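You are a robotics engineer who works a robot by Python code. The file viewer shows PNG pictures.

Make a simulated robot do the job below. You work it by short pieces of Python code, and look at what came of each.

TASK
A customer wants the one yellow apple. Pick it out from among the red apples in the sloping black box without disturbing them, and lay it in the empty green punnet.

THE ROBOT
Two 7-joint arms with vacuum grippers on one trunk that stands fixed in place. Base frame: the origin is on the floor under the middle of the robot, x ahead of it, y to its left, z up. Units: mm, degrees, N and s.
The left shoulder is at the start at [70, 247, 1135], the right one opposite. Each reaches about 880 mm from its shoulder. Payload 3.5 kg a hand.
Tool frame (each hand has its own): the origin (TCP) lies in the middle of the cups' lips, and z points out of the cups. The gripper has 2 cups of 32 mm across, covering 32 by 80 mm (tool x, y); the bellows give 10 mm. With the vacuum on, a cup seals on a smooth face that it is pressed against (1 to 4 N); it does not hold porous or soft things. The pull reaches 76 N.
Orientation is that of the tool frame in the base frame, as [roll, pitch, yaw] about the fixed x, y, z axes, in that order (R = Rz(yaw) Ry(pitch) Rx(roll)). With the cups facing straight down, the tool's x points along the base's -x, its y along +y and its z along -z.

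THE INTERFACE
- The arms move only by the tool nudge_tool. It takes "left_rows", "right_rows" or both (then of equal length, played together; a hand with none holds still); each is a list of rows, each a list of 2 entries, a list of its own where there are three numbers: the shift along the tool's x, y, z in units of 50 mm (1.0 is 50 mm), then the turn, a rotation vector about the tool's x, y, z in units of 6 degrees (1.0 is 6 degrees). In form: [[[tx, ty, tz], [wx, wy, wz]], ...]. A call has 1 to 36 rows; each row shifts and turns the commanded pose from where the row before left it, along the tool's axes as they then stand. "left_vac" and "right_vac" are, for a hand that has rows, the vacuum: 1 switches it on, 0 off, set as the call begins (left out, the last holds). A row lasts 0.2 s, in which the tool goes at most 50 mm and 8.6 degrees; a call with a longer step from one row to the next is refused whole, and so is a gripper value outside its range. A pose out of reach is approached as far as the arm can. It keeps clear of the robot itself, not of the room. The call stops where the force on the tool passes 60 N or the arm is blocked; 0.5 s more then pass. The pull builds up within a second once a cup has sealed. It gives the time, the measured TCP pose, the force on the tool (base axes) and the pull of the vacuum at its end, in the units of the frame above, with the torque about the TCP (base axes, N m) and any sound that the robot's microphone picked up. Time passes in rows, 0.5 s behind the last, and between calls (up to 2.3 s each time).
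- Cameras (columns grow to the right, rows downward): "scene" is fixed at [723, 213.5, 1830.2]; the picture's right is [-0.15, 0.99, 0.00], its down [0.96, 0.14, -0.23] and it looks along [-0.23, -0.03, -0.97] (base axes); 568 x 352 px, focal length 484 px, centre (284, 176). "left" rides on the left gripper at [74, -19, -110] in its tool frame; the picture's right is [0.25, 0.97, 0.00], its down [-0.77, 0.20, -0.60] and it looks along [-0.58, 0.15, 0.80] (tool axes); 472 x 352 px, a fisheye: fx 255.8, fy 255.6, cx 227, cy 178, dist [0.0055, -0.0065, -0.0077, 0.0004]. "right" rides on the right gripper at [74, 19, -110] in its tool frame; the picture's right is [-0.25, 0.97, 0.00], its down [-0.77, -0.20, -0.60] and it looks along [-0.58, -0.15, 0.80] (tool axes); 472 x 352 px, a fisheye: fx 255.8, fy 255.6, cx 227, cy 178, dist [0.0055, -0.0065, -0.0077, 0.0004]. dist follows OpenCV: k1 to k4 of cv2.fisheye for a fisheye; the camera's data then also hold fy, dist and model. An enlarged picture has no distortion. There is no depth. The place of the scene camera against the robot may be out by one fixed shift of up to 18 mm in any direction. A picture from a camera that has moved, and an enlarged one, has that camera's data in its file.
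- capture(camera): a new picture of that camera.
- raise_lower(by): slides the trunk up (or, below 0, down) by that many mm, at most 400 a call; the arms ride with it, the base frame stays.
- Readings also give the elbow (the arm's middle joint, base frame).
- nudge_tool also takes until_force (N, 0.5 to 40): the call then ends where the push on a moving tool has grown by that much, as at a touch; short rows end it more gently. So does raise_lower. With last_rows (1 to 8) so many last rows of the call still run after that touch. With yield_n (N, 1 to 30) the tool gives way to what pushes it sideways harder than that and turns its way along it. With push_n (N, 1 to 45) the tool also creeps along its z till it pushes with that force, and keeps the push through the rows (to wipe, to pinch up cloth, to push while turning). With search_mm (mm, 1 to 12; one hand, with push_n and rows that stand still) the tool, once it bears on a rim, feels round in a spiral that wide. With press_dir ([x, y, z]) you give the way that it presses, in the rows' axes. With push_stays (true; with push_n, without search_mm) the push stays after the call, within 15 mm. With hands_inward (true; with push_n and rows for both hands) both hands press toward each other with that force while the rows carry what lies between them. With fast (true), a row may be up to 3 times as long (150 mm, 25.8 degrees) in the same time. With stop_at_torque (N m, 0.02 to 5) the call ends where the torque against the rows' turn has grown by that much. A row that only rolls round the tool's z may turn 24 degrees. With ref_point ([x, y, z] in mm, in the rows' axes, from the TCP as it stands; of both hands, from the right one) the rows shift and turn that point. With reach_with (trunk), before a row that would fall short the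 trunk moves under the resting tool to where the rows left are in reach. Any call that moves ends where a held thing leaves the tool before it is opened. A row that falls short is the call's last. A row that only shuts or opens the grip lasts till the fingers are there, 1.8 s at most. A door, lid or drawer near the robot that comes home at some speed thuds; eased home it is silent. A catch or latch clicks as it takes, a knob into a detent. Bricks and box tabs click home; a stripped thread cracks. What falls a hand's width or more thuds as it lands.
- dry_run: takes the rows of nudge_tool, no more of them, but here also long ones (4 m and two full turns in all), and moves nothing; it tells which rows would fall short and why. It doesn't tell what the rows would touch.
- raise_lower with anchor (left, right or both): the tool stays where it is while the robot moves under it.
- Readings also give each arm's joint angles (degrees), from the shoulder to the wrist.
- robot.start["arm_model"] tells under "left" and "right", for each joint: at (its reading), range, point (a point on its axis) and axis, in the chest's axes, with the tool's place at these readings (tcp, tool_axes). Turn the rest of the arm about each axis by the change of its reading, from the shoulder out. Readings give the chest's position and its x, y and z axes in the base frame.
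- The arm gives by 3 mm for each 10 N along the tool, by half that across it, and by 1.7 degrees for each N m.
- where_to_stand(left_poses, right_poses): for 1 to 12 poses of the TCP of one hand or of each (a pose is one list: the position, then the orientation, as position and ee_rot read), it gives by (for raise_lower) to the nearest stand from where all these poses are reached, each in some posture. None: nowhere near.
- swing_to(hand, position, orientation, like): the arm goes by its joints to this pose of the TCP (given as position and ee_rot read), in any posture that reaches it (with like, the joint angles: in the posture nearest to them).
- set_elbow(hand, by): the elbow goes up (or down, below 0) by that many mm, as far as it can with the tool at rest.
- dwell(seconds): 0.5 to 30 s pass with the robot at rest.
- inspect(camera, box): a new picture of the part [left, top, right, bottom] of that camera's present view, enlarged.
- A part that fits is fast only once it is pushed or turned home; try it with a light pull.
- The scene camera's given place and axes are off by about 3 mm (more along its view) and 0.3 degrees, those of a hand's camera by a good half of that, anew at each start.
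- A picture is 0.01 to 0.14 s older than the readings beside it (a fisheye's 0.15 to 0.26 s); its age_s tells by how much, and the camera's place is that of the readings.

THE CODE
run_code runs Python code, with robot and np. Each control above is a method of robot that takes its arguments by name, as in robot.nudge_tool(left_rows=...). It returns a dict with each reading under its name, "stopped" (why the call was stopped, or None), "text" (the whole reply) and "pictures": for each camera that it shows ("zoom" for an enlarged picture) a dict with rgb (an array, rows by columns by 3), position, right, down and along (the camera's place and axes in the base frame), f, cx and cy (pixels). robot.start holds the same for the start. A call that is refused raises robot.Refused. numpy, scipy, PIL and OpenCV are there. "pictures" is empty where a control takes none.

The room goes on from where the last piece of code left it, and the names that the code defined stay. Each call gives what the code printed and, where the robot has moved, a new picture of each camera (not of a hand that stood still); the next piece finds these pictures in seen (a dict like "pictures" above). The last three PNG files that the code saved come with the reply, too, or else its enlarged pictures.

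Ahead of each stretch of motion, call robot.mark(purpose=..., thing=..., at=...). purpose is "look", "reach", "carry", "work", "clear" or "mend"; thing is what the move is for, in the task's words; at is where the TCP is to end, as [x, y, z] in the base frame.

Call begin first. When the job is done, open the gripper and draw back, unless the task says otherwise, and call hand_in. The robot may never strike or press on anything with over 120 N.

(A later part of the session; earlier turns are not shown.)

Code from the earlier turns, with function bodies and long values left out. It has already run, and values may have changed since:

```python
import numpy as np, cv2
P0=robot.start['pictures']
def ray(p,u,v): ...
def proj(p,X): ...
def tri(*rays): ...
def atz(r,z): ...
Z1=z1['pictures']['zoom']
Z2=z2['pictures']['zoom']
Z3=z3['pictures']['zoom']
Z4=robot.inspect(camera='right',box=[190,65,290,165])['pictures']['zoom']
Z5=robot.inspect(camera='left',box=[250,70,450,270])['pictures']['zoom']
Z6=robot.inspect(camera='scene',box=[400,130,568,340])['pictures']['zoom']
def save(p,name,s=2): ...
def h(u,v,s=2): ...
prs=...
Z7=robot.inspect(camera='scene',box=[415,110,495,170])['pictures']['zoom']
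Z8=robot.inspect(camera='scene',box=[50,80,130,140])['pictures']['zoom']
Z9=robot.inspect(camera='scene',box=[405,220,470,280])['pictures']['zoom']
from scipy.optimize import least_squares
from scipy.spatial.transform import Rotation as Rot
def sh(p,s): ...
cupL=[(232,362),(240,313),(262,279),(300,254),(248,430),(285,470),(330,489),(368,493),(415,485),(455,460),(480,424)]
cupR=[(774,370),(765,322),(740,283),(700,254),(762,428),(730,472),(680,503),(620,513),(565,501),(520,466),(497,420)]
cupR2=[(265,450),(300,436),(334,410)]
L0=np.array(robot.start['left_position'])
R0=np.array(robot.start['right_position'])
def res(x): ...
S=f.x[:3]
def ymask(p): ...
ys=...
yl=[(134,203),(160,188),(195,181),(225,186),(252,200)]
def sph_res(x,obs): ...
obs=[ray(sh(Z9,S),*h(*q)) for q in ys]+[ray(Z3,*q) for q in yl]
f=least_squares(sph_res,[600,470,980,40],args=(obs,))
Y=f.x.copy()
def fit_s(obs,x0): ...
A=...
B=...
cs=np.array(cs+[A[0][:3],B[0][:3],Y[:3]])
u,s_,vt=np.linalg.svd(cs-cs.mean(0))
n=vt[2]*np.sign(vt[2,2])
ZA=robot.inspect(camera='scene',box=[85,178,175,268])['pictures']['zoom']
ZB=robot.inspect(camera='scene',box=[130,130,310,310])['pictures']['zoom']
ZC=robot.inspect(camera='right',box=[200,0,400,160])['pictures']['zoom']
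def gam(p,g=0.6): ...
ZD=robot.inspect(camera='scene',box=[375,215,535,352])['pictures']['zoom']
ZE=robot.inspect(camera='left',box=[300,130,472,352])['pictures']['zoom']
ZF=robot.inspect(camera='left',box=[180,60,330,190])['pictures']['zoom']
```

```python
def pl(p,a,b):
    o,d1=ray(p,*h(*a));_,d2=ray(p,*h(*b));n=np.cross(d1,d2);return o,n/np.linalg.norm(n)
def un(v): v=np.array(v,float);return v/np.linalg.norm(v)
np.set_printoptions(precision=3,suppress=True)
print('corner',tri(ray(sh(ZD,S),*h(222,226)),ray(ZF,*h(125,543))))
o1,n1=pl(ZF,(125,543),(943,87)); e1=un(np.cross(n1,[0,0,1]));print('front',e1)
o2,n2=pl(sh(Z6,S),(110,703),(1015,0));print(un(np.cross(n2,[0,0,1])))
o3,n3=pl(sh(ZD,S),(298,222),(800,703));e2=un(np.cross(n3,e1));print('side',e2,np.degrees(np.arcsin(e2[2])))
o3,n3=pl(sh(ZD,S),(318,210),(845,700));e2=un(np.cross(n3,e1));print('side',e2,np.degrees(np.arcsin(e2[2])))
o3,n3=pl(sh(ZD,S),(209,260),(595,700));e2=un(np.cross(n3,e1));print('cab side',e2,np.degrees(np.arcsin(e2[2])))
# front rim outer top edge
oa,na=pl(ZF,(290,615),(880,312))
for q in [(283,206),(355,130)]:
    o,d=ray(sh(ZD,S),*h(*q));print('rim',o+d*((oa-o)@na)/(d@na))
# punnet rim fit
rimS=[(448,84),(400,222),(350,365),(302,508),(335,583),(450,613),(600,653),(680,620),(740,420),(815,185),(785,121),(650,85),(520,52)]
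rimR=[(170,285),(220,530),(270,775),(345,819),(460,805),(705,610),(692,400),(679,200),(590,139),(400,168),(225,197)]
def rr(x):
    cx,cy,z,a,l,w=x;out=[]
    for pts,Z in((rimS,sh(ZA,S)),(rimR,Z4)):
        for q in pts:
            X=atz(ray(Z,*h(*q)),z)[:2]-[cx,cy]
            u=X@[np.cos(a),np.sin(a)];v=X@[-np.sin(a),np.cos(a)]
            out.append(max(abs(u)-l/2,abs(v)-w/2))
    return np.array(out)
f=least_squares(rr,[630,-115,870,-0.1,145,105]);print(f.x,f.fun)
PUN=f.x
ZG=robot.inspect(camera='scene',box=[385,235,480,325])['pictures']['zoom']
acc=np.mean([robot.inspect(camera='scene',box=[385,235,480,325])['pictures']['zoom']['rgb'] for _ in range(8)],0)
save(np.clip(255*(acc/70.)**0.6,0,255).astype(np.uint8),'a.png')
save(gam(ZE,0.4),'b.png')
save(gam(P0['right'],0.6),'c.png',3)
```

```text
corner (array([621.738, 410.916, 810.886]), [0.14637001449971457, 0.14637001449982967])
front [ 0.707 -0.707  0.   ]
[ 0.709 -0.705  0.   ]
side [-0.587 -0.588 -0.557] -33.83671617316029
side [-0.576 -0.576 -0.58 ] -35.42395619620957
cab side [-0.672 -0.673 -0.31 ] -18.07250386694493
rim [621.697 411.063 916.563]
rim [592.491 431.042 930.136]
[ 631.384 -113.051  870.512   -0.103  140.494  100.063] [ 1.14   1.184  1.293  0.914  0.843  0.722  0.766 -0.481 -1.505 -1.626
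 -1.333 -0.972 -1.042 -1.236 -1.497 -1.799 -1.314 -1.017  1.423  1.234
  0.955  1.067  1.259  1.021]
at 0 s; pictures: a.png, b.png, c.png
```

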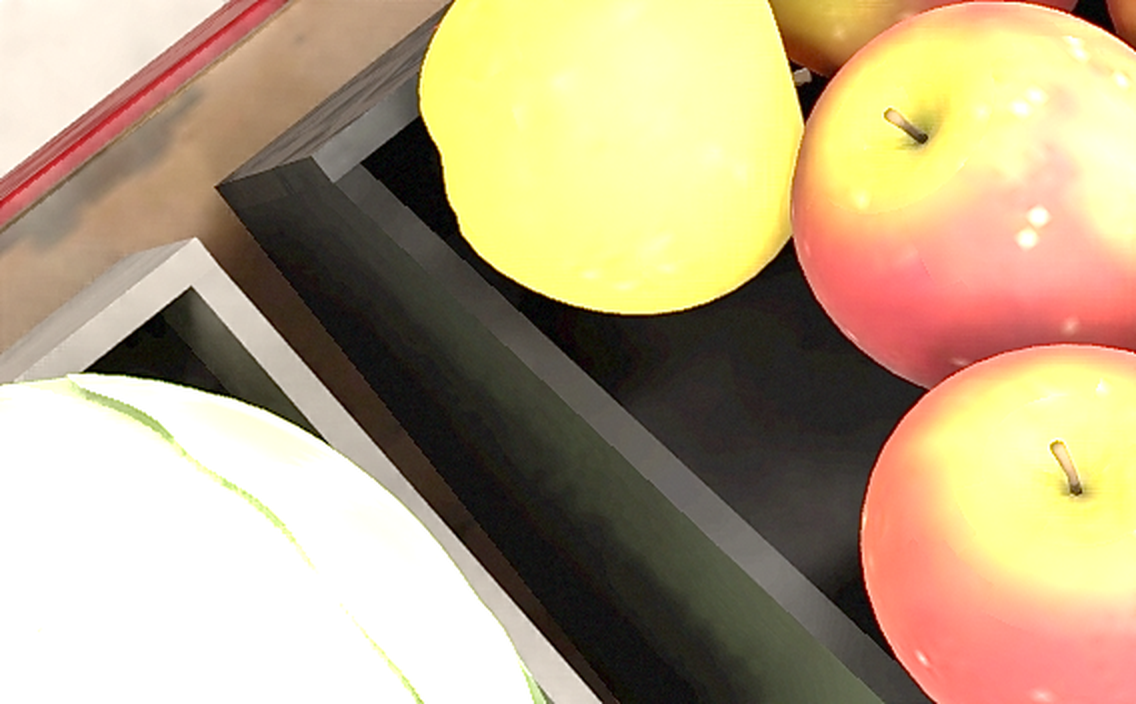

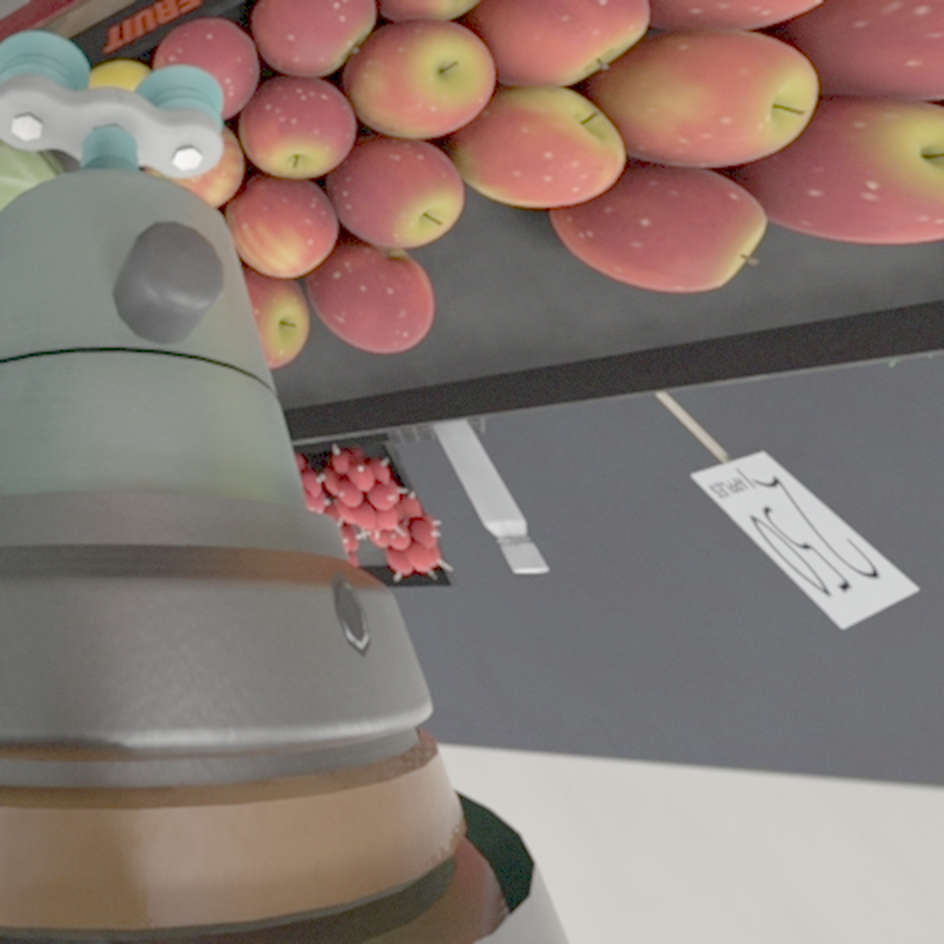

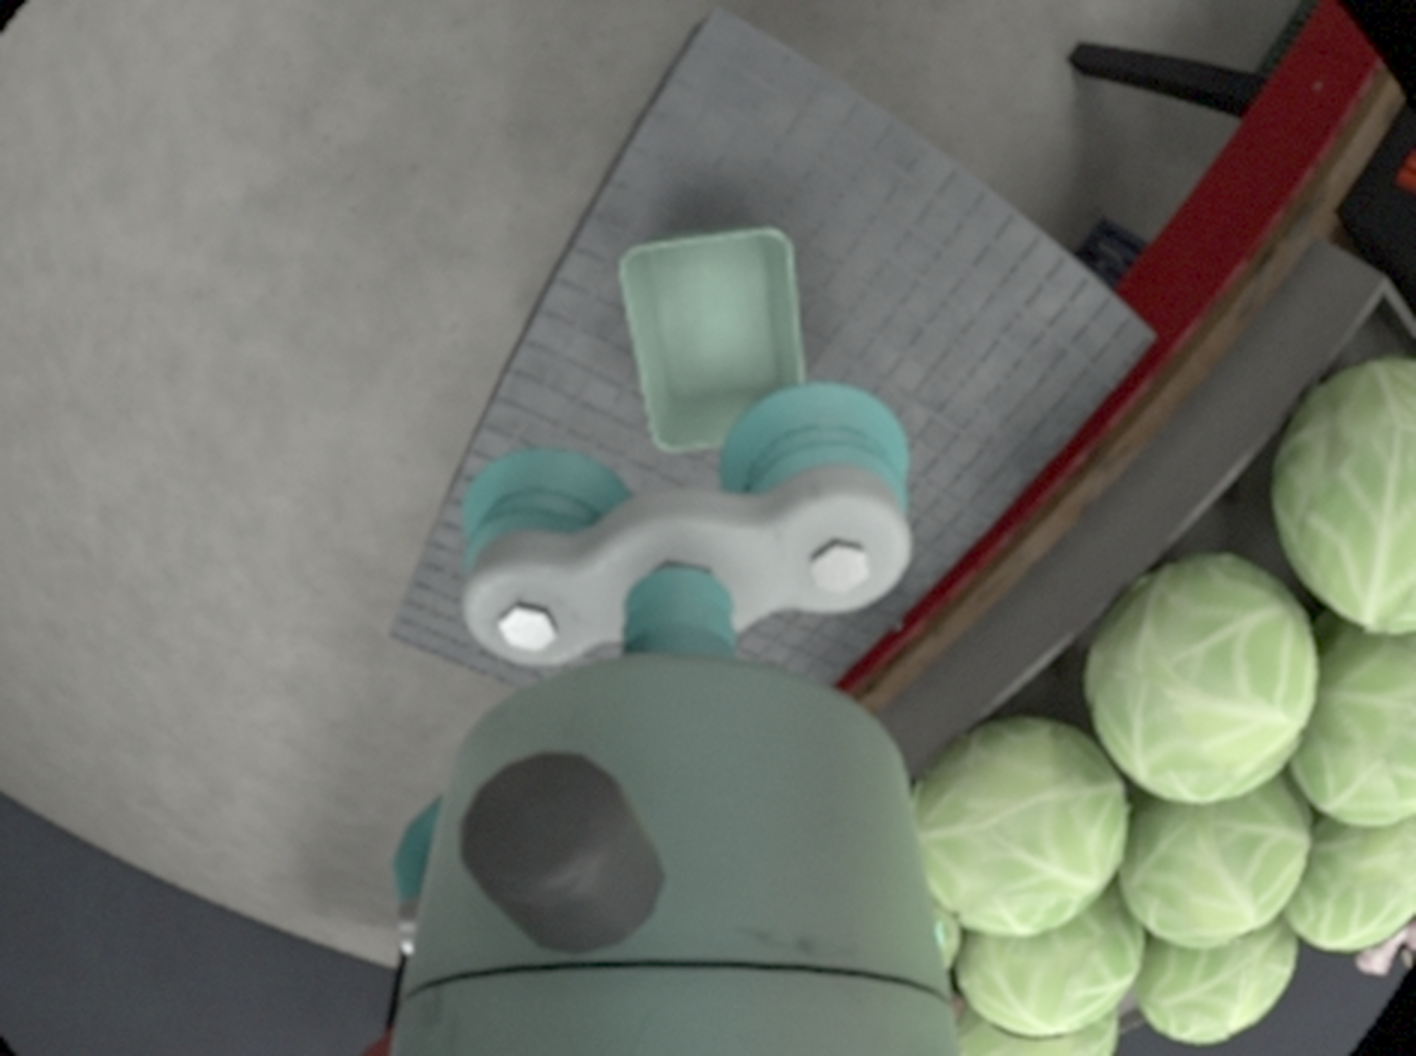

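```python
# apple outline widths and axis
m=ymask(Z9);n_,lab,st,_=cv2.connectedComponentsWithStats(m);k=lab[176,284]
c=max(cv2.findContours((lab==k).astype(np.uint8),cv2.RETR_EXTERNAL,cv2.CHAIN_APPROX_NONE)[0],key=len)[:,0]
ys2=ys+[(318,400),(328,460),(812,185),(845,290),(292,350)]
o,_=ray(sh(Z9,S),0,0);vd=un(Y[:3]-o)
def onpl(q):
    o,d=ray(sh(Z9,S),*h(*q));return o+d*((Y[:3]-o)@vd)/(d@vd)-Y[:3]
pts=np.array([onpl(q) for q in ys2])
ax=un(onpl((845,275))-onpl((322,430)));bx=np.cross(vd,ax);print('axis',ax)
for a in range(-90,91,15):
    e=ax*np.cos(np.radians(a))+bx*np.sin(np.radians(a));print(a,round(np.ptp(pts@e),1),round((pts@e).max(),1),end=' | ')
def Rm(e): return Rot.from_euler('xyz',e,degrees=True).as_matrix()
def eul(R): return Rot.from_matrix(R).as_euler('xyz',degrees=True)
def align(a,b):
    v=np.cross(a,b);return Rot.from_rotvec(un(v)*np.arctan2(np.linalg.norm(v),a@b)).as_matrix()
def rows_of(poses):
    out=[]
    for (p0,R0_),(p1,R1) in zip(poses[:-1],poses[1:]):
        out.append([(R0_.T@(p1-p0)/50).tolist(),(np.degrees(Rot.from_matrix(R0_.T@R1).as_rotvec())/6).tolist()])
    return out
def slerp(Ra,Rb,t): return Ra@Rot.from_rotvec(t*Rot.from_matrix(Ra.T@Rb).as_rotvec()).as_matrix()
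def ease(n): t=np.linspace(0,1,n+1);return t*t*(3-2*t)
def line(a,b,n,e=True): return [(a[0]+(b[0]-a[0])*t,slerp(a[1],b[1],t)) for t in (ease(n) if e else np.linspace(0,1,n+1))]
def pose(r,s='left'): return np.array(r[s+'_position'],float),Rm(r[s+'_ee_rot'])
Ls=pose(robot.start);Rs=pose(robot.start,'right')
tl=np.radians(30);na=np.array([-0.707*np.sin(tl),-0.707*np.sin(tl),np.cos(tl)]);na=un(na)
Rp=align(Ls[1][:,2],-na)@Ls[1]
cup=np.array([0,24.,0])
pg=Y[:3]+na*Y[3]-Rp@cup
pre=pg+na*70
print('\npick',pg,eul(Rp),pre,'axis in tool',Rp.T@ax)
axt=Rp.T@ax
lg=np.array([np.cos(PUN[3]),np.sin(PUN[3]),0]);sg=np.array([-lg[1],lg[0],0])
def place_R(t):
    t=np.radians(t);zt=lg*np.sin(t)+np.array([0,0,-np.cos(t)])
    a=un([axt[0],axt[1],0])
    return np.c_[sg,np.cross(zt,sg),zt]@np.c_[a,np.cross([0,0,1],a),[0,0,1]].T
for t in(10,20):
    Rq=place_R(t);pq=np.array([PUN[0],PUN[1],856])-Rq@np.array([0,24,40.])
    print(t,pq,eul(Rq))
    path=[Ls,(pre,Rp),(pg,Rp),(pg+na*90,Rp),(np.array([500,150,1060.]),slerp(Rp,Rq,.5)),(pq+[0,0,100],Rq),(pq,Rq)]
    print(robot.dry_run(left_rows=rows_of(path))['text'])
    Rr=(Rs[0]+[-40,-220,0],Rs[1])
    print(robot.dry_run(left_rows=rows_of(path),right_rows=rows_of([Rs]*4+[Rr]*3))['text'])
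# nearest cabbage
obs=[ray(sh(P0['scene'],S),*q) for q in [(309,340),(318,312),(340,292),(372,283),(405,294),(425,316),(434,345)]]+[ray(P0['left'],*h(*q,3)) for q in [(283,720),(310,640),(370,592),(440,573),(570,630),(300,820),(345,872)]]
print('cabbage',fit_s(obs,[750,380,950,90]))
```

```text
axis [-0.397  0.863  0.312]
-90 88.2 43.8 | -75 88.3 44.4 | -60 88.3 44.7 | -45 88.3 44.4 | -30 88.0 43.9 | -15 86.3 42.8 | 0 80.9 39.8 | 15 82.3 39.7 | 30 83.9 40.9 | 45 87.6 43.9 | 60 87.5 44.0 | 75 87.7 44.3 | 90 88.2 44.4 | 
pick [592.729 432.942 984.189] [157.824  20.733 175.975] [ 567.983  408.197 1044.813] axis in tool [ 0.316  0.943 -0.105]
10 [ 614.659 -134.199  894.066] [176.789   9.475 155.289]
left hand would fall short: row 5, 6 (row 5: the arm would meet the robot's body; short by 134.0 mm and 7.0 degrees; no clear posture reaches the last pose from here; it does with the tool turned by [-13.0, 6.0, -2.0] degrees about the base axes; with reach_with the robot looks for a place from which the rows are in reach)
left hand would fall short: row 5, 6 (row 5: the arm would meet the robot's body; short by 45.0 mm and 2.0 degrees; no clear posture reaches the last pose from here; it does with the tool turned by [-13.0, 6.0, -2.0] degrees about the base axes; with reach_with the robot looks for a place from which the rows are in reach)
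20 [ 608.302 -133.542  890.976] [173.395  18.92  154.453]
left hand would fall short: row 5, 6 (row 5: the arm would meet the robot's body; short by 129.0 mm and 6.0 degrees; the last pose is in reach with the trunk moved by 50.0 mm; with reach_with the robot looks for a place from which the rows are in reach)
left hand would fall short: row 5 (row 5: the arm would meet the robot's body; short by 22.0 mm and 1.0 degrees; the last pose is in reach with the trunk moved by 50.0 mm; with reach_with the robot looks for a place from which the rows are in reach)
cabbage (array([784.238, 364.359, 975.959, 101.9  ]), np.float64(2.386818652988012))
at 0 s; pictures: scene
```

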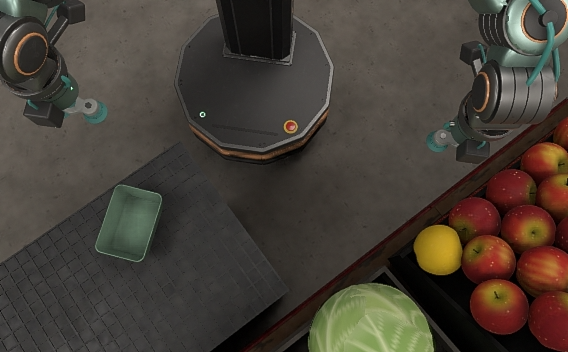

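```python
def test(Rq,roff,up=100):
    pq=np.array([PUN[0],PUN[1],856])-Rq@np.array([0,24,40.])
    path=[Ls,(pre,Rp),(pg,Rp),(pg+na*90,Rp),(np.array([520,150,1050.]),slerp(Rp,Rq,.5)),(pq+[0,0,up],Rq),(pq,Rq)]
    Rr=(Rs[0]+roff,Rs[1])
    return robot.dry_run(left_rows=rows_of(path),right_rows=rows_of([Rs]*4+[Rr]*3))['text'][:230]
for t,s in((20,0),(15,10),(20,10),(20,15),(25,10),(10,15)):
    Rq=Rot.from_rotvec(-lg*np.radians(s)).as_matrix()@place_R(t)
    for ro in ([-40,-220,0],[-60,-320,0]):
        print(t,s,ro,Rq[:,2],test(Rq,np.array(ro)))
```

```text
20 0 [-40, -220, 0] [ 0.34  -0.035 -0.94 ] left hand would fall short: row 5 (row 5: the arm would meet the robot's body; short by 11.0 mm and 1.0 degrees; the last pose is in reach with the trunk moved by 50.0 mm; with reach_with the robot looks for a place from which the
20 0 [-60, -320, 0] [ 0.34  -0.035 -0.94 ] left hand would fall short: row 5 (row 5: the arm would meet the robot's body; short by 20.0 mm and 1.0 degrees; the last pose is in reach with the trunk moved by 50.0 mm; with reach_with the robot looks for a place from which the
15 10 [-40, -220, 0] [ 0.24  -0.193 -0.951] every row is in reach
15 10 [-60, -320, 0] [ 0.24  -0.193 -0.951] every row is in reach
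20 10 [-40, -220, 0] [ 0.323 -0.197 -0.925] every row is in reach
20 10 [-60, -320, 0] [ 0.323 -0.197 -0.925] every row is in reach
20 15 [-40, -220, 0] [ 0.315 -0.277 -0.908] every row is in reach
20 15 [-60, -320, 0] [ 0.315 -0.277 -0.908] every row is in reach
25 10 [-40, -220, 0] [ 0.404 -0.2   -0.893] every row is in reach
25 10 [-60, -320, 0] [ 0.404 -0.2   -0.893] every row is in reach
10 15 [-40, -220, 0] [ 0.147 -0.271 -0.951] every row is in reach
10 15 [-60, -320, 0] [ 0.147 -0.271 -0.951] every row is in reach
at 0 s; pictures: scene
```

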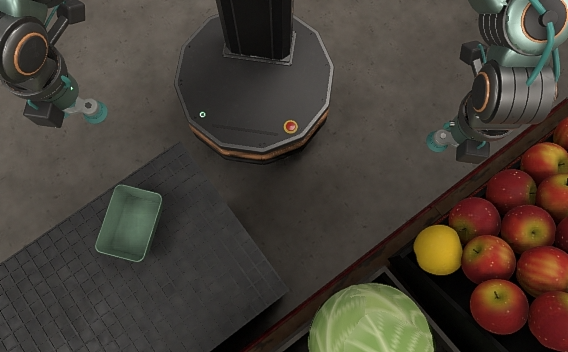

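```python
robot.mark(purpose='reach',thing='yellow apple',at=pg.round(1).tolist())
path=line(Ls,(pre,Rp),8)
r=robot.nudge_tool(left_rows=rows_of(path),left_vac=0)
print(r['text']);cmd=path[-1];print(cmd[0],eul(cmd[1]))
P1=robot.capture(camera='left')['pictures']['left']
q=proj(P1,Y[:3]);print(q)
ZH=robot.inspect(camera='left',box=[int(q[0]-70),int(q[1]-70),int(q[0]+70),int(q[1]+70)])['pictures']['zoom']
def circ(im,p,X,s=2,col=(0,0,255)):
    v=un(X[:3]-p['position']);D=np.linalg.norm(X[:3]-p['position']);a=un(np.cross(v,[0,0,1]));b=np.cross(v,a)
    rr_=X[3]*D/np.sqrt(D*D-X[3]**2)
    for t in np.linspace(0,6.28,60):
        q=(proj(p,X[:3]+rr_*(a*np.cos(t)+b*np.sin(t)))+.5)*s-.5
        cv2.circle(im,(int(round(q[0])),int(round(q[1]))),2,col,-1)
im=cv2.resize(gam(ZH),None,fx=2,fy=2,interpolation=cv2.INTER_CUBIC);circ(im,ZH,Y);save(im,'a.png',1)
```

```text
t: 2.0
left_position: [566.2, 408.1, 1046.1]
left_ee_rot: [157.9, 20.5, 175.9]
left_wrist_force: [-0.1, 0.2, -0.2]
left_wrist_torque: [-0.02, 0.03, -0.01]
left_pull: 0.0
left_joint angles: [146.1, -13.3, -29.7, 110.1, -11.5, -16.6, -7.1]
left_elbow: [283.0, 180.0, 1413.0]
right_position: [518.9, -108.3, 1192.8]
right_ee_rot: [-180.0, 0.0, 180.0]
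right_wrist_force: [0.3, 0.0, 0.1]
right_wrist_torque: [0.03, 0.02, -0.01]
right_pull: 0.2
right_joint angles: [153.5, 3.7, 40.5, 85.6, 55.1, -66.0, -16.2]
right_elbow: [250.8, -250.5, 1442.3]
left joints allow a turn about the tool's z of: [30.0, -200.0]
trunk travel left (down, up): [-631.0, 209.0]
chest position: [-0.1, 0.6, 1135.2]
chest axes: [[1.0, 0.0, -0.0003], [0.0, 1.0, -0.0001], [0.0003, 0.0001, 1.0]]
[ 567.983  408.197 1044.813] [157.824  20.733 175.975]
[250.314 101.063]
at 2 s; pictures: scene, left, a.png
```

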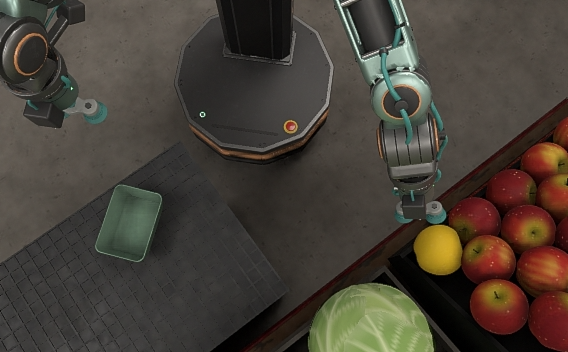

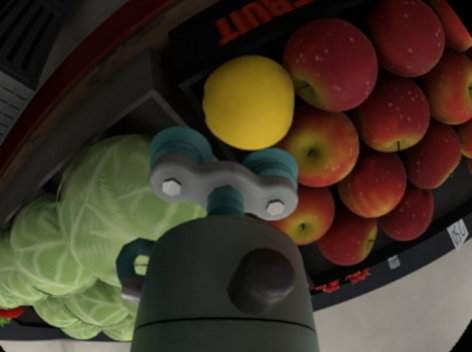

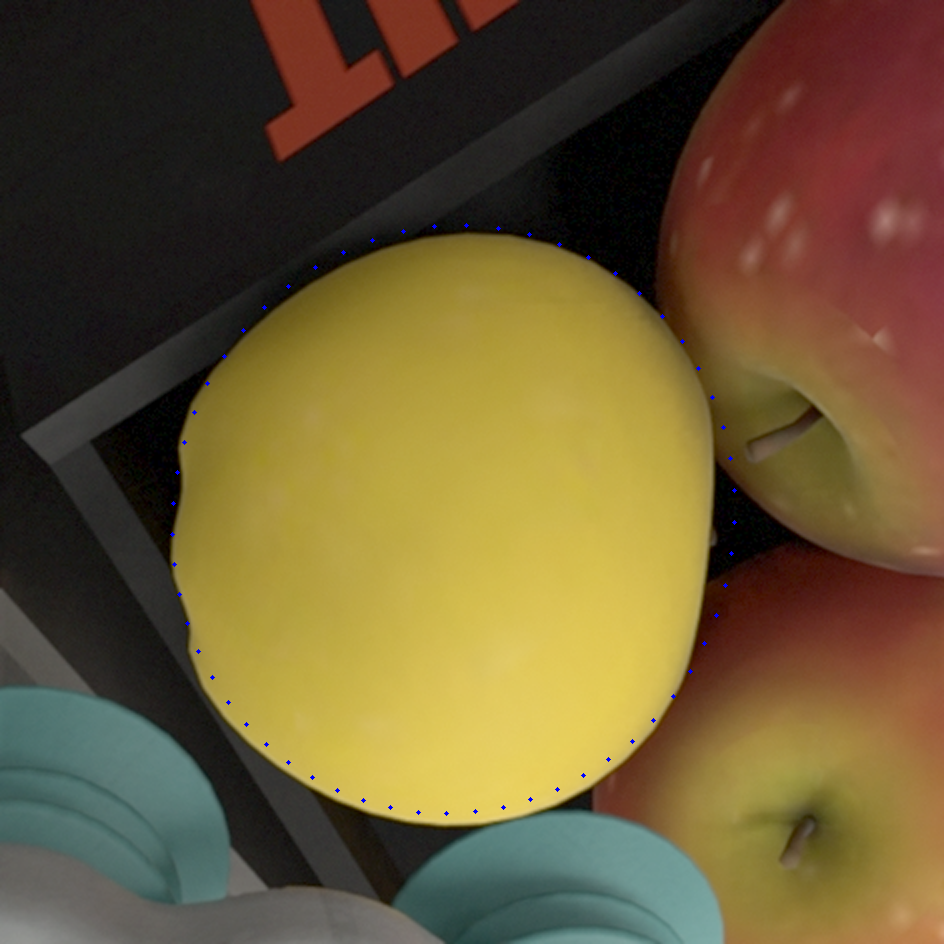

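```python
yh=[(225,358),(290,291),(370,250),(470,233),(560,245),(640,296),(697,368),(680,690),(633,752),(560,805),(450,826),(350,811),(270,768),(215,708)]
obs=[ray(sh(Z9,S),*h(*q)) for q in ys if q!=(862,365)]+[ray(Z3,*q) for q in yl]+[ray(ZH,*h(*q)) for q in yh]
Y2,e=fit_s(obs,Y);print(Y2,e)
ref_scene=robot.inspect(camera='scene',box=[400,130,568,340])['pictures']['zoom']
pg=Y2[:3]+na*Y2[3]-Rp@cup
meas=pose(r);off=cmd[0]-meas[0];print('cmd-meas',off,'lateral',off-na*(off@na))
off_l=off-na*(off@na)
robot.mark(purpose='reach',thing='yellow apple',at=(pg-na*5).round(1).tolist())
path=line(cmd,(pg+off_l+na*5,Rp),13,False)+line((pg+off_l+na*5,Rp),(pg+off_l-na*15,Rp),10,False)[1:]
r=robot.nudge_tool(left_rows=rows_of(path),left_vac=1,until_force=3.5)
print(r['text']);print('depth past top',(pg-pose(r)[0])@na)
```

```text
[606.723 470.561 956.72   44.11 ] 1.3122076319158609
cmd-meas [ 1.783  0.097 -1.287] lateral [ 1.154 -0.532  0.254]
t: 6.1
left_position: [593.8, 431.3, 985.1]
left_ee_rot: [156.5, 20.5, 176.0]
left_wrist_force: [-0.3, -0.7, 0.2]
left_wrist_torque: [0.71, -0.06, 0.3]
left_pull: 38.3
left_joint angles: [135.9, -9.7, -29.5, 104.5, -9.0, -11.4, -6.0]
left_elbow: [337.0, 202.6, 1369.1]
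right_position: [518.9, -108.6, 1192.8]
right_ee_rot: [-180.0, 0.0, 180.0]
right_wrist_force: [-0.4, 0.1, 0.0]
right_wrist_torque: [-0.02, 0.0, 0.02]
right_pull: 0.1
right_joint angles: [153.5, 3.7, 40.5, 85.6, 55.1, -66.1, -16.2]
right_elbow: [250.8, -250.5, 1442.3]
left joints allow a turn about the tool's z of: [110.0, -200.0]
trunk travel left (down, up): [-631.0, 209.0]
chest position: [-0.1, 0.4, 1135.1]
chest axes: [[1.0, -0.0001, -0.0003], [0.0001, 1.0, 0.0001], [0.0003, -0.0001, 1.0]]
stopped in row 18 (left hand): the force on the tool changed by as much as was asked; the commanded pose now lies on the row's line, as far along as the tool got
depth past top 1.08348737102391
at 6 s; pictures: scene, left, 048_zoom.png
```

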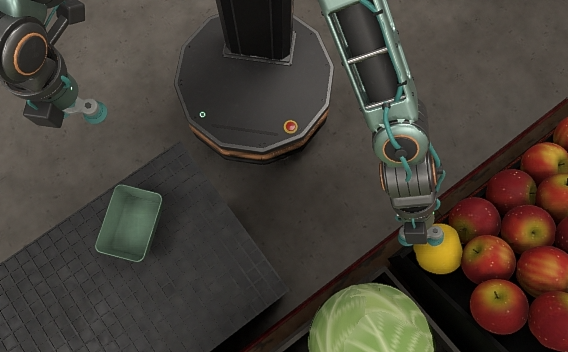

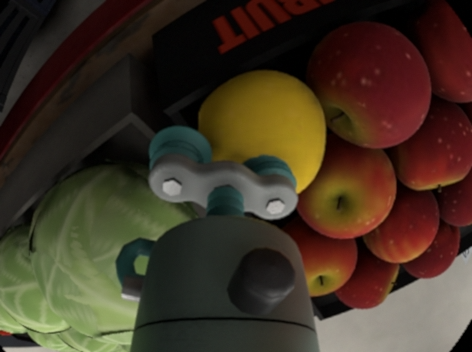

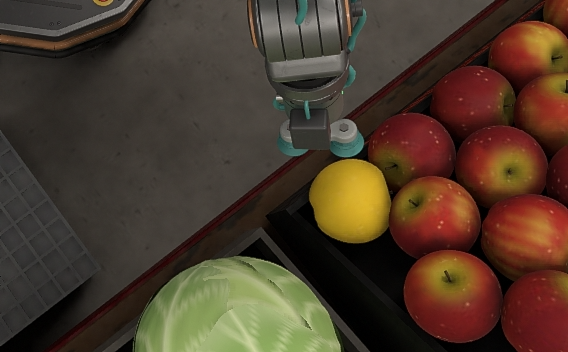

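```python
def redcheck(show=True):
    cur=robot.inspect(camera='scene',box=[400,130,568,340])['pictures']['zoom']
    g0=ref_scene['rgb'];g1=cur['rgb']
    for nme,(u,v) in dict(A=(418,142),B=(430,212),C=(505,168),D=(478,100),E=(535,236),F=(450,285),G=(535,55)).items():
        T=g0[v-16:v+16,u-16:u+16];x0=max(u-56,0);y0=max(v-56,0);W=g1[y0:v+56,x0:u+56]
        m=cv2.matchTemplate(W,T,cv2.TM_CCOEFF_NORMED);_,mx,_,l=cv2.minMaxLoc(m)
        print(nme,(l[0]+x0-(u-16),l[1]+y0-(v-16)),round(mx,2),end='; ')
    print()
    save(np.vstack([gam(ref_scene),gam(cur)])[:,200:],'b.png')
redcheck()
ZI=robot.inspect(camera='left',box=[180,40,400,250])['pictures']['zoom'];save(gam(ZI),'a.png')
```

```text
A (0, 0) 0.99; B (0, 0) 1.0; C (0, 0) 1.0; D (0, 0) 0.99; E (0, 0) 1.0; F (0, 0) 1.0; G (0, 0) 1.0;
at 6 s; pictures: b.png, a.png
```

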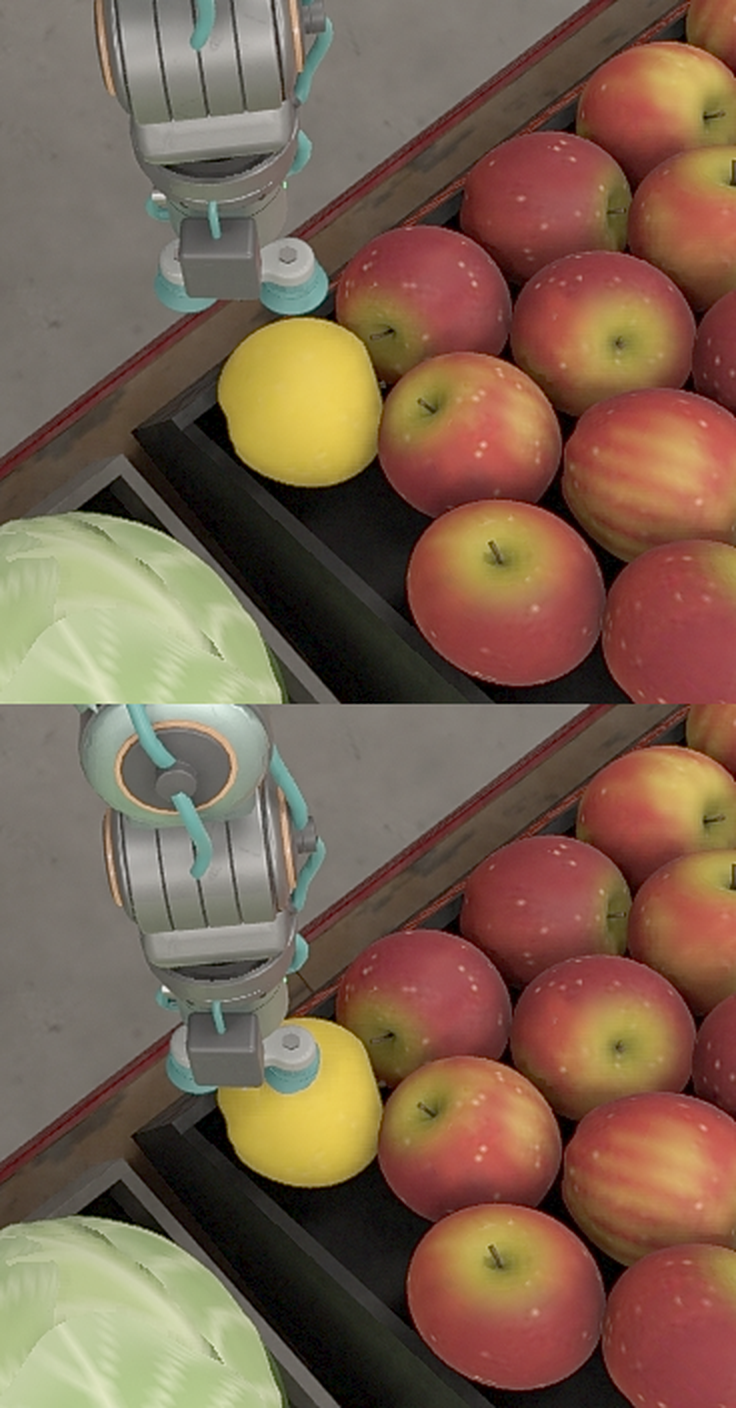

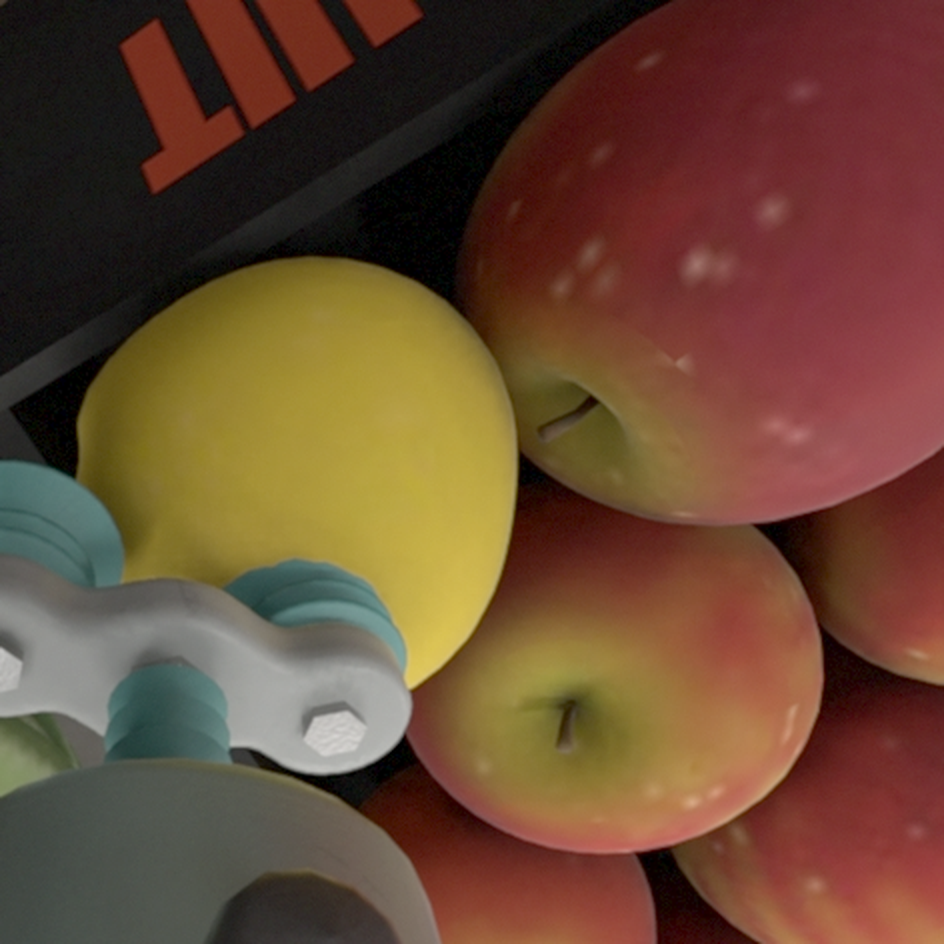

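```python
nb=un([-0.406,-0.406,0.819]);away=un(2*Y2[:3]-A[0][:3]-B[0][:3]);dl=un(nb+0.12*away);print(dl)
cmd=(pose(r)[0],Rp)
tgt=(cmd[0]+dl*40,Rp)
robot.mark(purpose='carry',thing='yellow apple',at=tgt[0].round(1).tolist())
path=line(cmd,tgt,10)
r=robot.nudge_tool(left_rows=rows_of(path));cmd=path[-1]
print(r['text']);redcheck()
```

```text
[-0.363 -0.51   0.78 ]
t: 8.5
left_position: [579.1, 411.4, 1016.9]
left_ee_rot: [157.8, 20.9, 175.7]
left_wrist_force: [-1.3, -0.3, -2.6]
left_wrist_torque: [0.69, -0.04, 0.29]
left_pull: 37.5
left_joint angles: [141.9, -11.8, -28.9, 108.4, -10.4, -13.4, -6.5]
left_elbow: [307.3, 185.1, 1394.9]
right_position: [518.8, -108.2, 1192.8]
right_ee_rot: [-180.0, 0.0, 180.0]
right_wrist_force: [0.4, -0.4, 0.2]
right_wrist_torque: [0.02, 0.0, -0.01]
right_pull: 0.0
right_joint angles: [153.5, 3.7, 40.5, 85.6, 55.1, -66.1, -16.2]
right_elbow: [250.8, -250.5, 1442.3]
left joints allow a turn about the tool's z of: [50.0, -200.0]
trunk travel left (down, up): [-631.0, 209.0]
chest position: [-0.2, 0.7, 1135.1]
chest axes: [[1.0, 0.0, -0.0002], [0.0, 1.0, -0.0002], [0.0002, 0.0002, 1.0]]
A (0, 0) 0.96; B (0, 0) 1.0; C (0, 0) 1.0; D (0, 0) 0.99; E (0, 0) 1.0; F (0, 0) 0.99; G (0, 0) 1.0;
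at 9 s; pictures: scene, left, b.png
```

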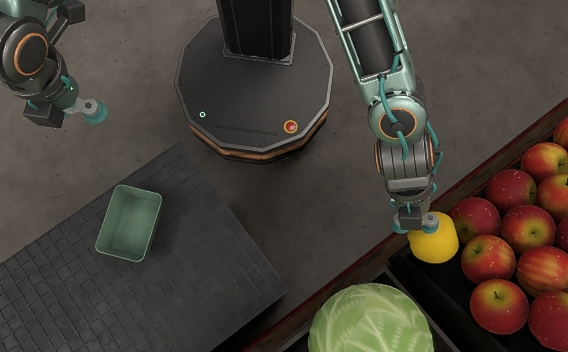

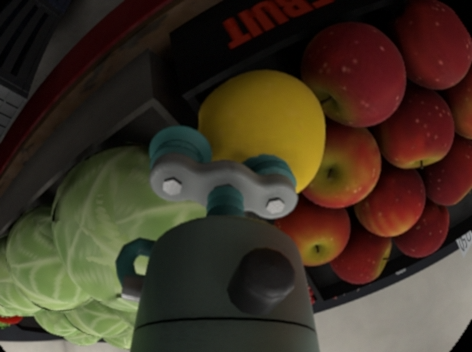

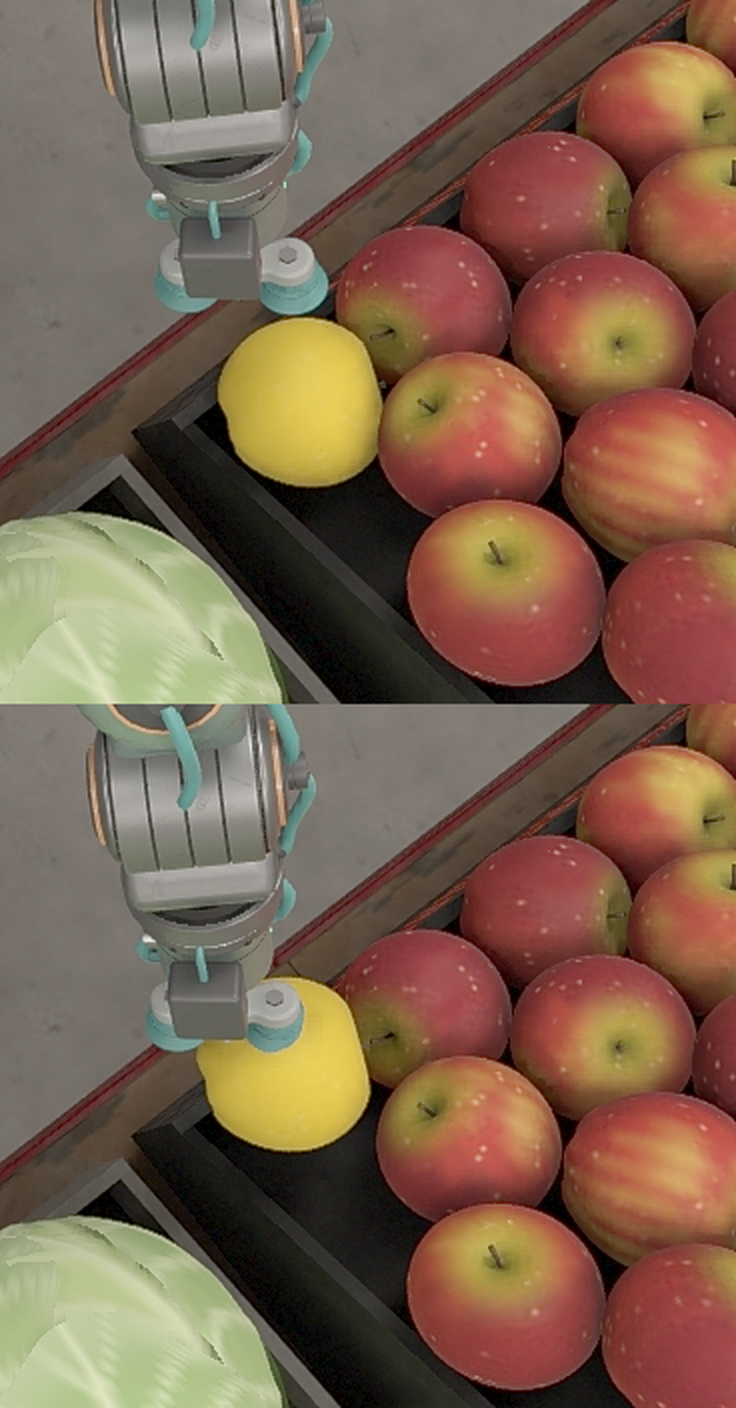

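```python
Lp=pose(r)
ZJ=robot.inspect(camera='left',box=[180,45,345,210])['pictures']['zoom']
ZK=robot.inspect(camera='scene',box=[400,205,470,270])['pictures']['zoom']
ct=np.array([0,24,42.]);Yc=np.r_[Lp[0]+Lp[1]@ct,44.1]
for Z,nm in((ZJ,'a.png'),(ZK,'b.png')):
    im=cv2.resize(gam(Z),None,fx=2,fy=2,interpolation=cv2.INTER_CUBIC);circ(im,Z,Yc);save(im,nm,1)
Rq=Rot.from_rotvec(-lg*np.radians(11)).as_matrix()@place_R(20)
def carry(n=22):
    c0=cmd[0]+cmd[1]@ct;c3=np.array([PUN[0],PUN[1],940.]);c1=c0+dl*110;c2=c3+[-20,50,110]
    P=[]
    for t in ease(n):
        c=(1-t)**3*c0+3*(1-t)**2*t*c1+3*(1-t)*t*t*c2+t**3*c3
        R=slerp(cmd[1],Rq,t);P.append((c-R@ct,R))
    return P
def carry(n=22):
    c0=cmd[0]+cmd[1]@ct;c3=np.array([PUN[0],PUN[1],940.]);c1=c0+dl*110;c2=c3+[-20,50,110]
    bz=lambda t:(1-t)**3*c0+3*(1-t)**2*t*c1+3*(1-t)*t*t*c2+t**3*c3
    T=np.linspace(0,1,400);C=np.array([bz(t) for t in T]);s=np.r_[0,np.cumsum(np.linalg.norm(np.diff(C,axis=0),axis=1))]
    P=[]
    for u in ease(n):
        R=slerp(cmd[1],Rq,u);P.append((bz(np.interp(u*s[-1],s,T))-R@ct,R))
    return P
path=carry();print(np.array([p[0] for p in path]).round(0)[::2],eul(Rq))
down=(path[-1][0]-[0,0,88],Rq)
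for ro in([-30,-160,0],[-40,-220,0]):
    rp=line(Rs,(Rs[0]+ro,Rs[1]),12);rp=rp+[rp[-1]]*11
    print(ro,robot.dry_run(left_rows=rows_of(path+[down]),right_rows=rows_of(rp))['text'])
```

```text
[[ 579.  411. 1016.]
 [ 575.  403. 1027.]
 [ 567.  371. 1046.]
 [ 563.  317. 1062.]
 [ 563.  249. 1072.]
 [ 567.  173. 1074.]
 [ 574.   95. 1070.]
 [ 582.   20. 1058.]
 [ 591.  -44. 1040.]
 [ 600.  -93. 1017.]
 [ 606. -120.  992.]
 [ 608. -126.  981.]] [-175.408   22.272  158.405]
[-30, -160, 0] every row is in reach
[-40, -220, 0] every row is in reach
at 9 s; pictures: scene, a.png, b.png
```

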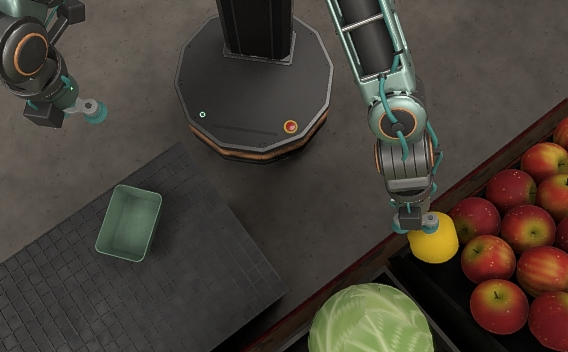

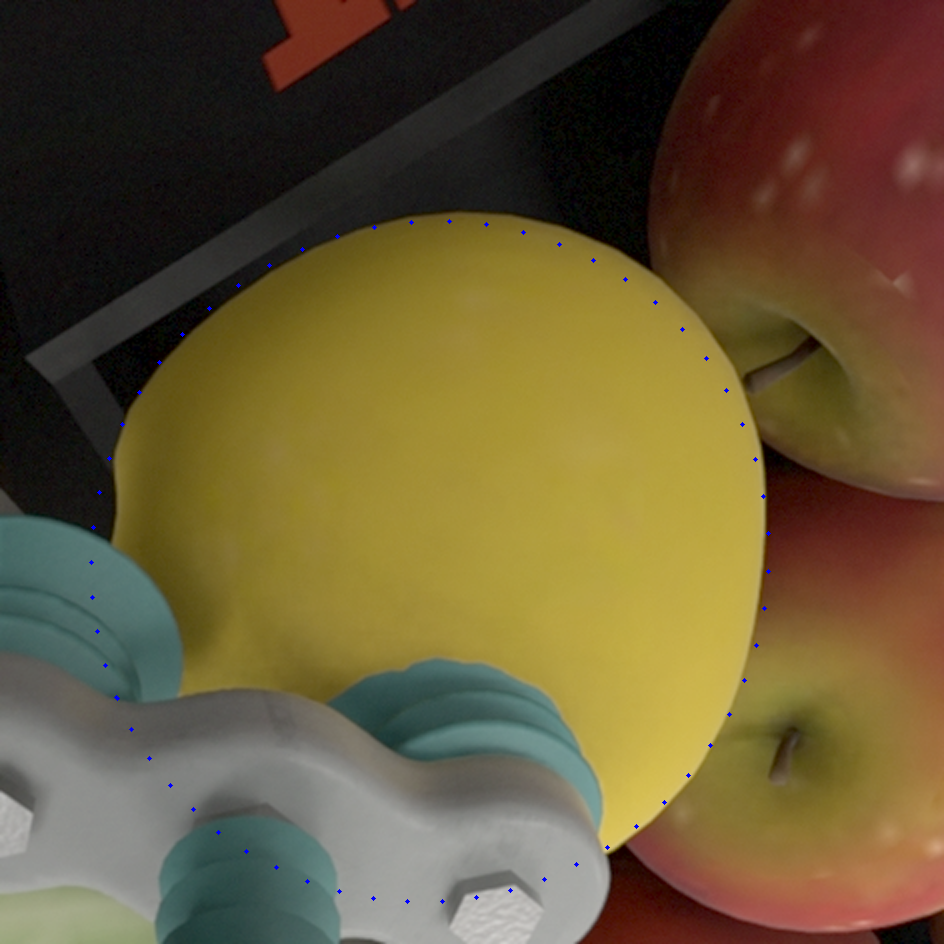

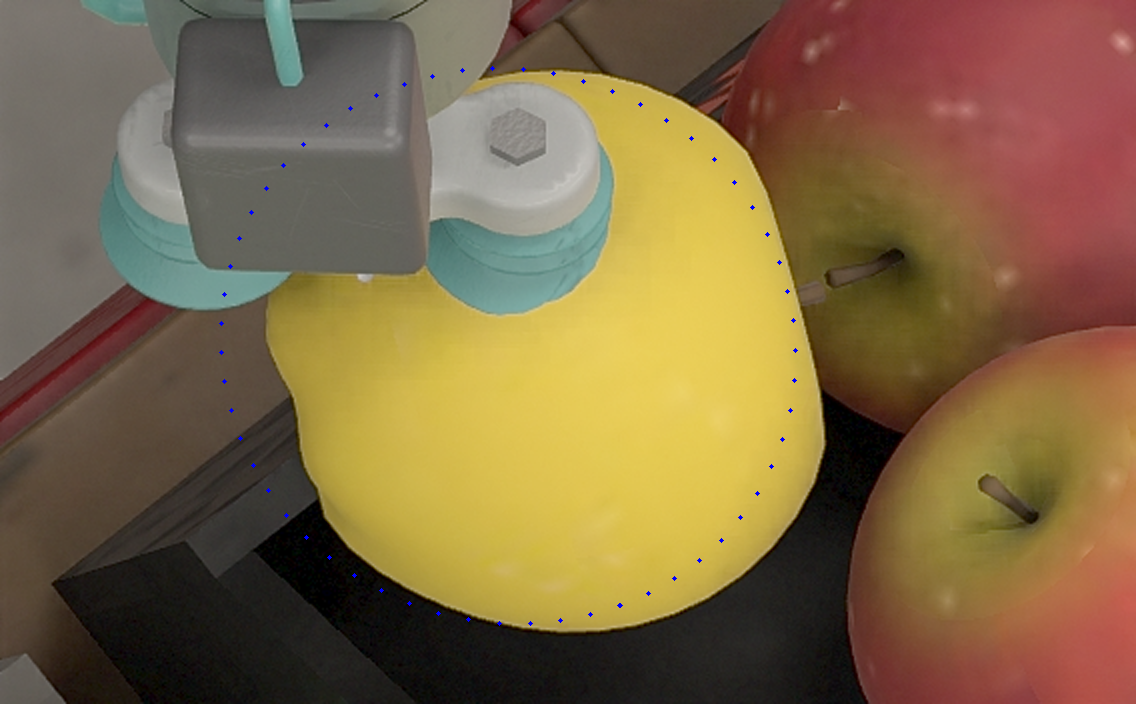

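```python
ct=np.array([0.5,24.5,42.])
path=carry(22)
rp=line(Rs,(Rs[0]+[-35,-190,0],Rs[1]),12);rp=rp+[rp[-1]]*10
robot.mark(purpose='carry',thing='yellow apple',at=path[-1][0].round(1).tolist())
r=robot.nudge_tool(left_rows=rows_of(path),right_rows=rows_of(rp));cmd=path[-1]
print(r['text']);print(cmd[0],eul(cmd[1]))
Lp=pose(r);Yc=np.r_[Lp[0]+Lp[1]@ct,44.1];print(Yc)
def rim(im,p,Pn=None,s=2):
    cx,cy,z,a,l,w=PUN if Pn is None else Pn
    c=np.array([cx,cy,z]);l_=np.array([np.cos(a),np.sin(a),0]);s_=np.array([-l_[1],l_[0],0])
    for t in np.linspace(-1,1,15):
        for X in(c+l_*l/2*t+s_*w/2,c+l_*l/2*t-s_*w/2,c+l_*l/2+s_*w/2*t,c-l_*l/2+s_*w/2*t):
            q=(proj(p,X)+.5)*s-.5;cv2.circle(im,(int(round(q[0])),int(round(q[1]))),2,(255,0,0),-1)
def look3(Yc):
    out={}
    for cam,nm,hw in(('left','a.png',100),('scene','b.png',50),('right','c.png',55)):
        p=robot.capture(camera=cam)['pictures'][cam];q=proj(p,(np.array(PUN[:3])+Yc[:3])/2)
        H,W=p['rgb'].shape[:2]
        Z=robot.inspect(camera=cam,box=[max(int(q[0]-hw),0),max(int(q[1]-hw),0),min(int(q[0]+hw),W),min(int(q[1]+hw),H)])['pictures']['zoom']
        if cam=='scene':Z=sh(Z,S)
        im=cv2.resize(gam(Z,0.8),None,fx=2,fy=2,interpolation=cv2.INTER_CUBIC);circ(im,Z,Yc);rim(im,Z);save(im,nm,1);out[cam]=Z
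    return out
V=look3(Yc)
```

```text
t: 13.6
left_position: [610.0, -125.7, 981.2]
left_ee_rot: [-175.7, 22.5, 158.1]
left_wrist_force: [-0.1, -0.6, -2.4]
left_wrist_torque: [0.71, -0.2, 0.32]
left_pull: 38.1
left_joint angles: [128.9, -18.7, 39.3, 75.1, 23.2, -27.7, -3.5]
left_elbow: [343.5, 112.8, 1322.0]
right_position: [484.0, -298.3, 1191.0]
right_ee_rot: [-180.0, 0.0, 180.0]
right_wrist_force: [0.3, -0.9, -0.6]
right_wrist_torque: [0.03, -0.02, 0.02]
right_pull: 0.1
right_joint angles: [164.5, 18.8, 21.9, 97.9, 56.4, -62.3, -35.5]
right_elbow: [187.9, -348.7, 1455.8]
left joints allow a turn about the tool's z of: [0.0, -220.0]
right joints allow a turn about the tool's z of: [210.0, -190.0]
trunk travel left (down, up): [-631.0, 209.0]
chest position: [-0.1, 0.4, 1134.6]
chest axes: [[1.0, 0.0, -0.0003], [0.0, 1.0, 0.0001], [0.0003, -0.0001, 1.0]]
[ 608.62  -126.689  980.746] [-175.408   22.272  158.405]
[ 633.032 -112.022  940.618   44.1  ]
at 14 s; pictures: scene, right, left, a.png, b.png, c.png
```

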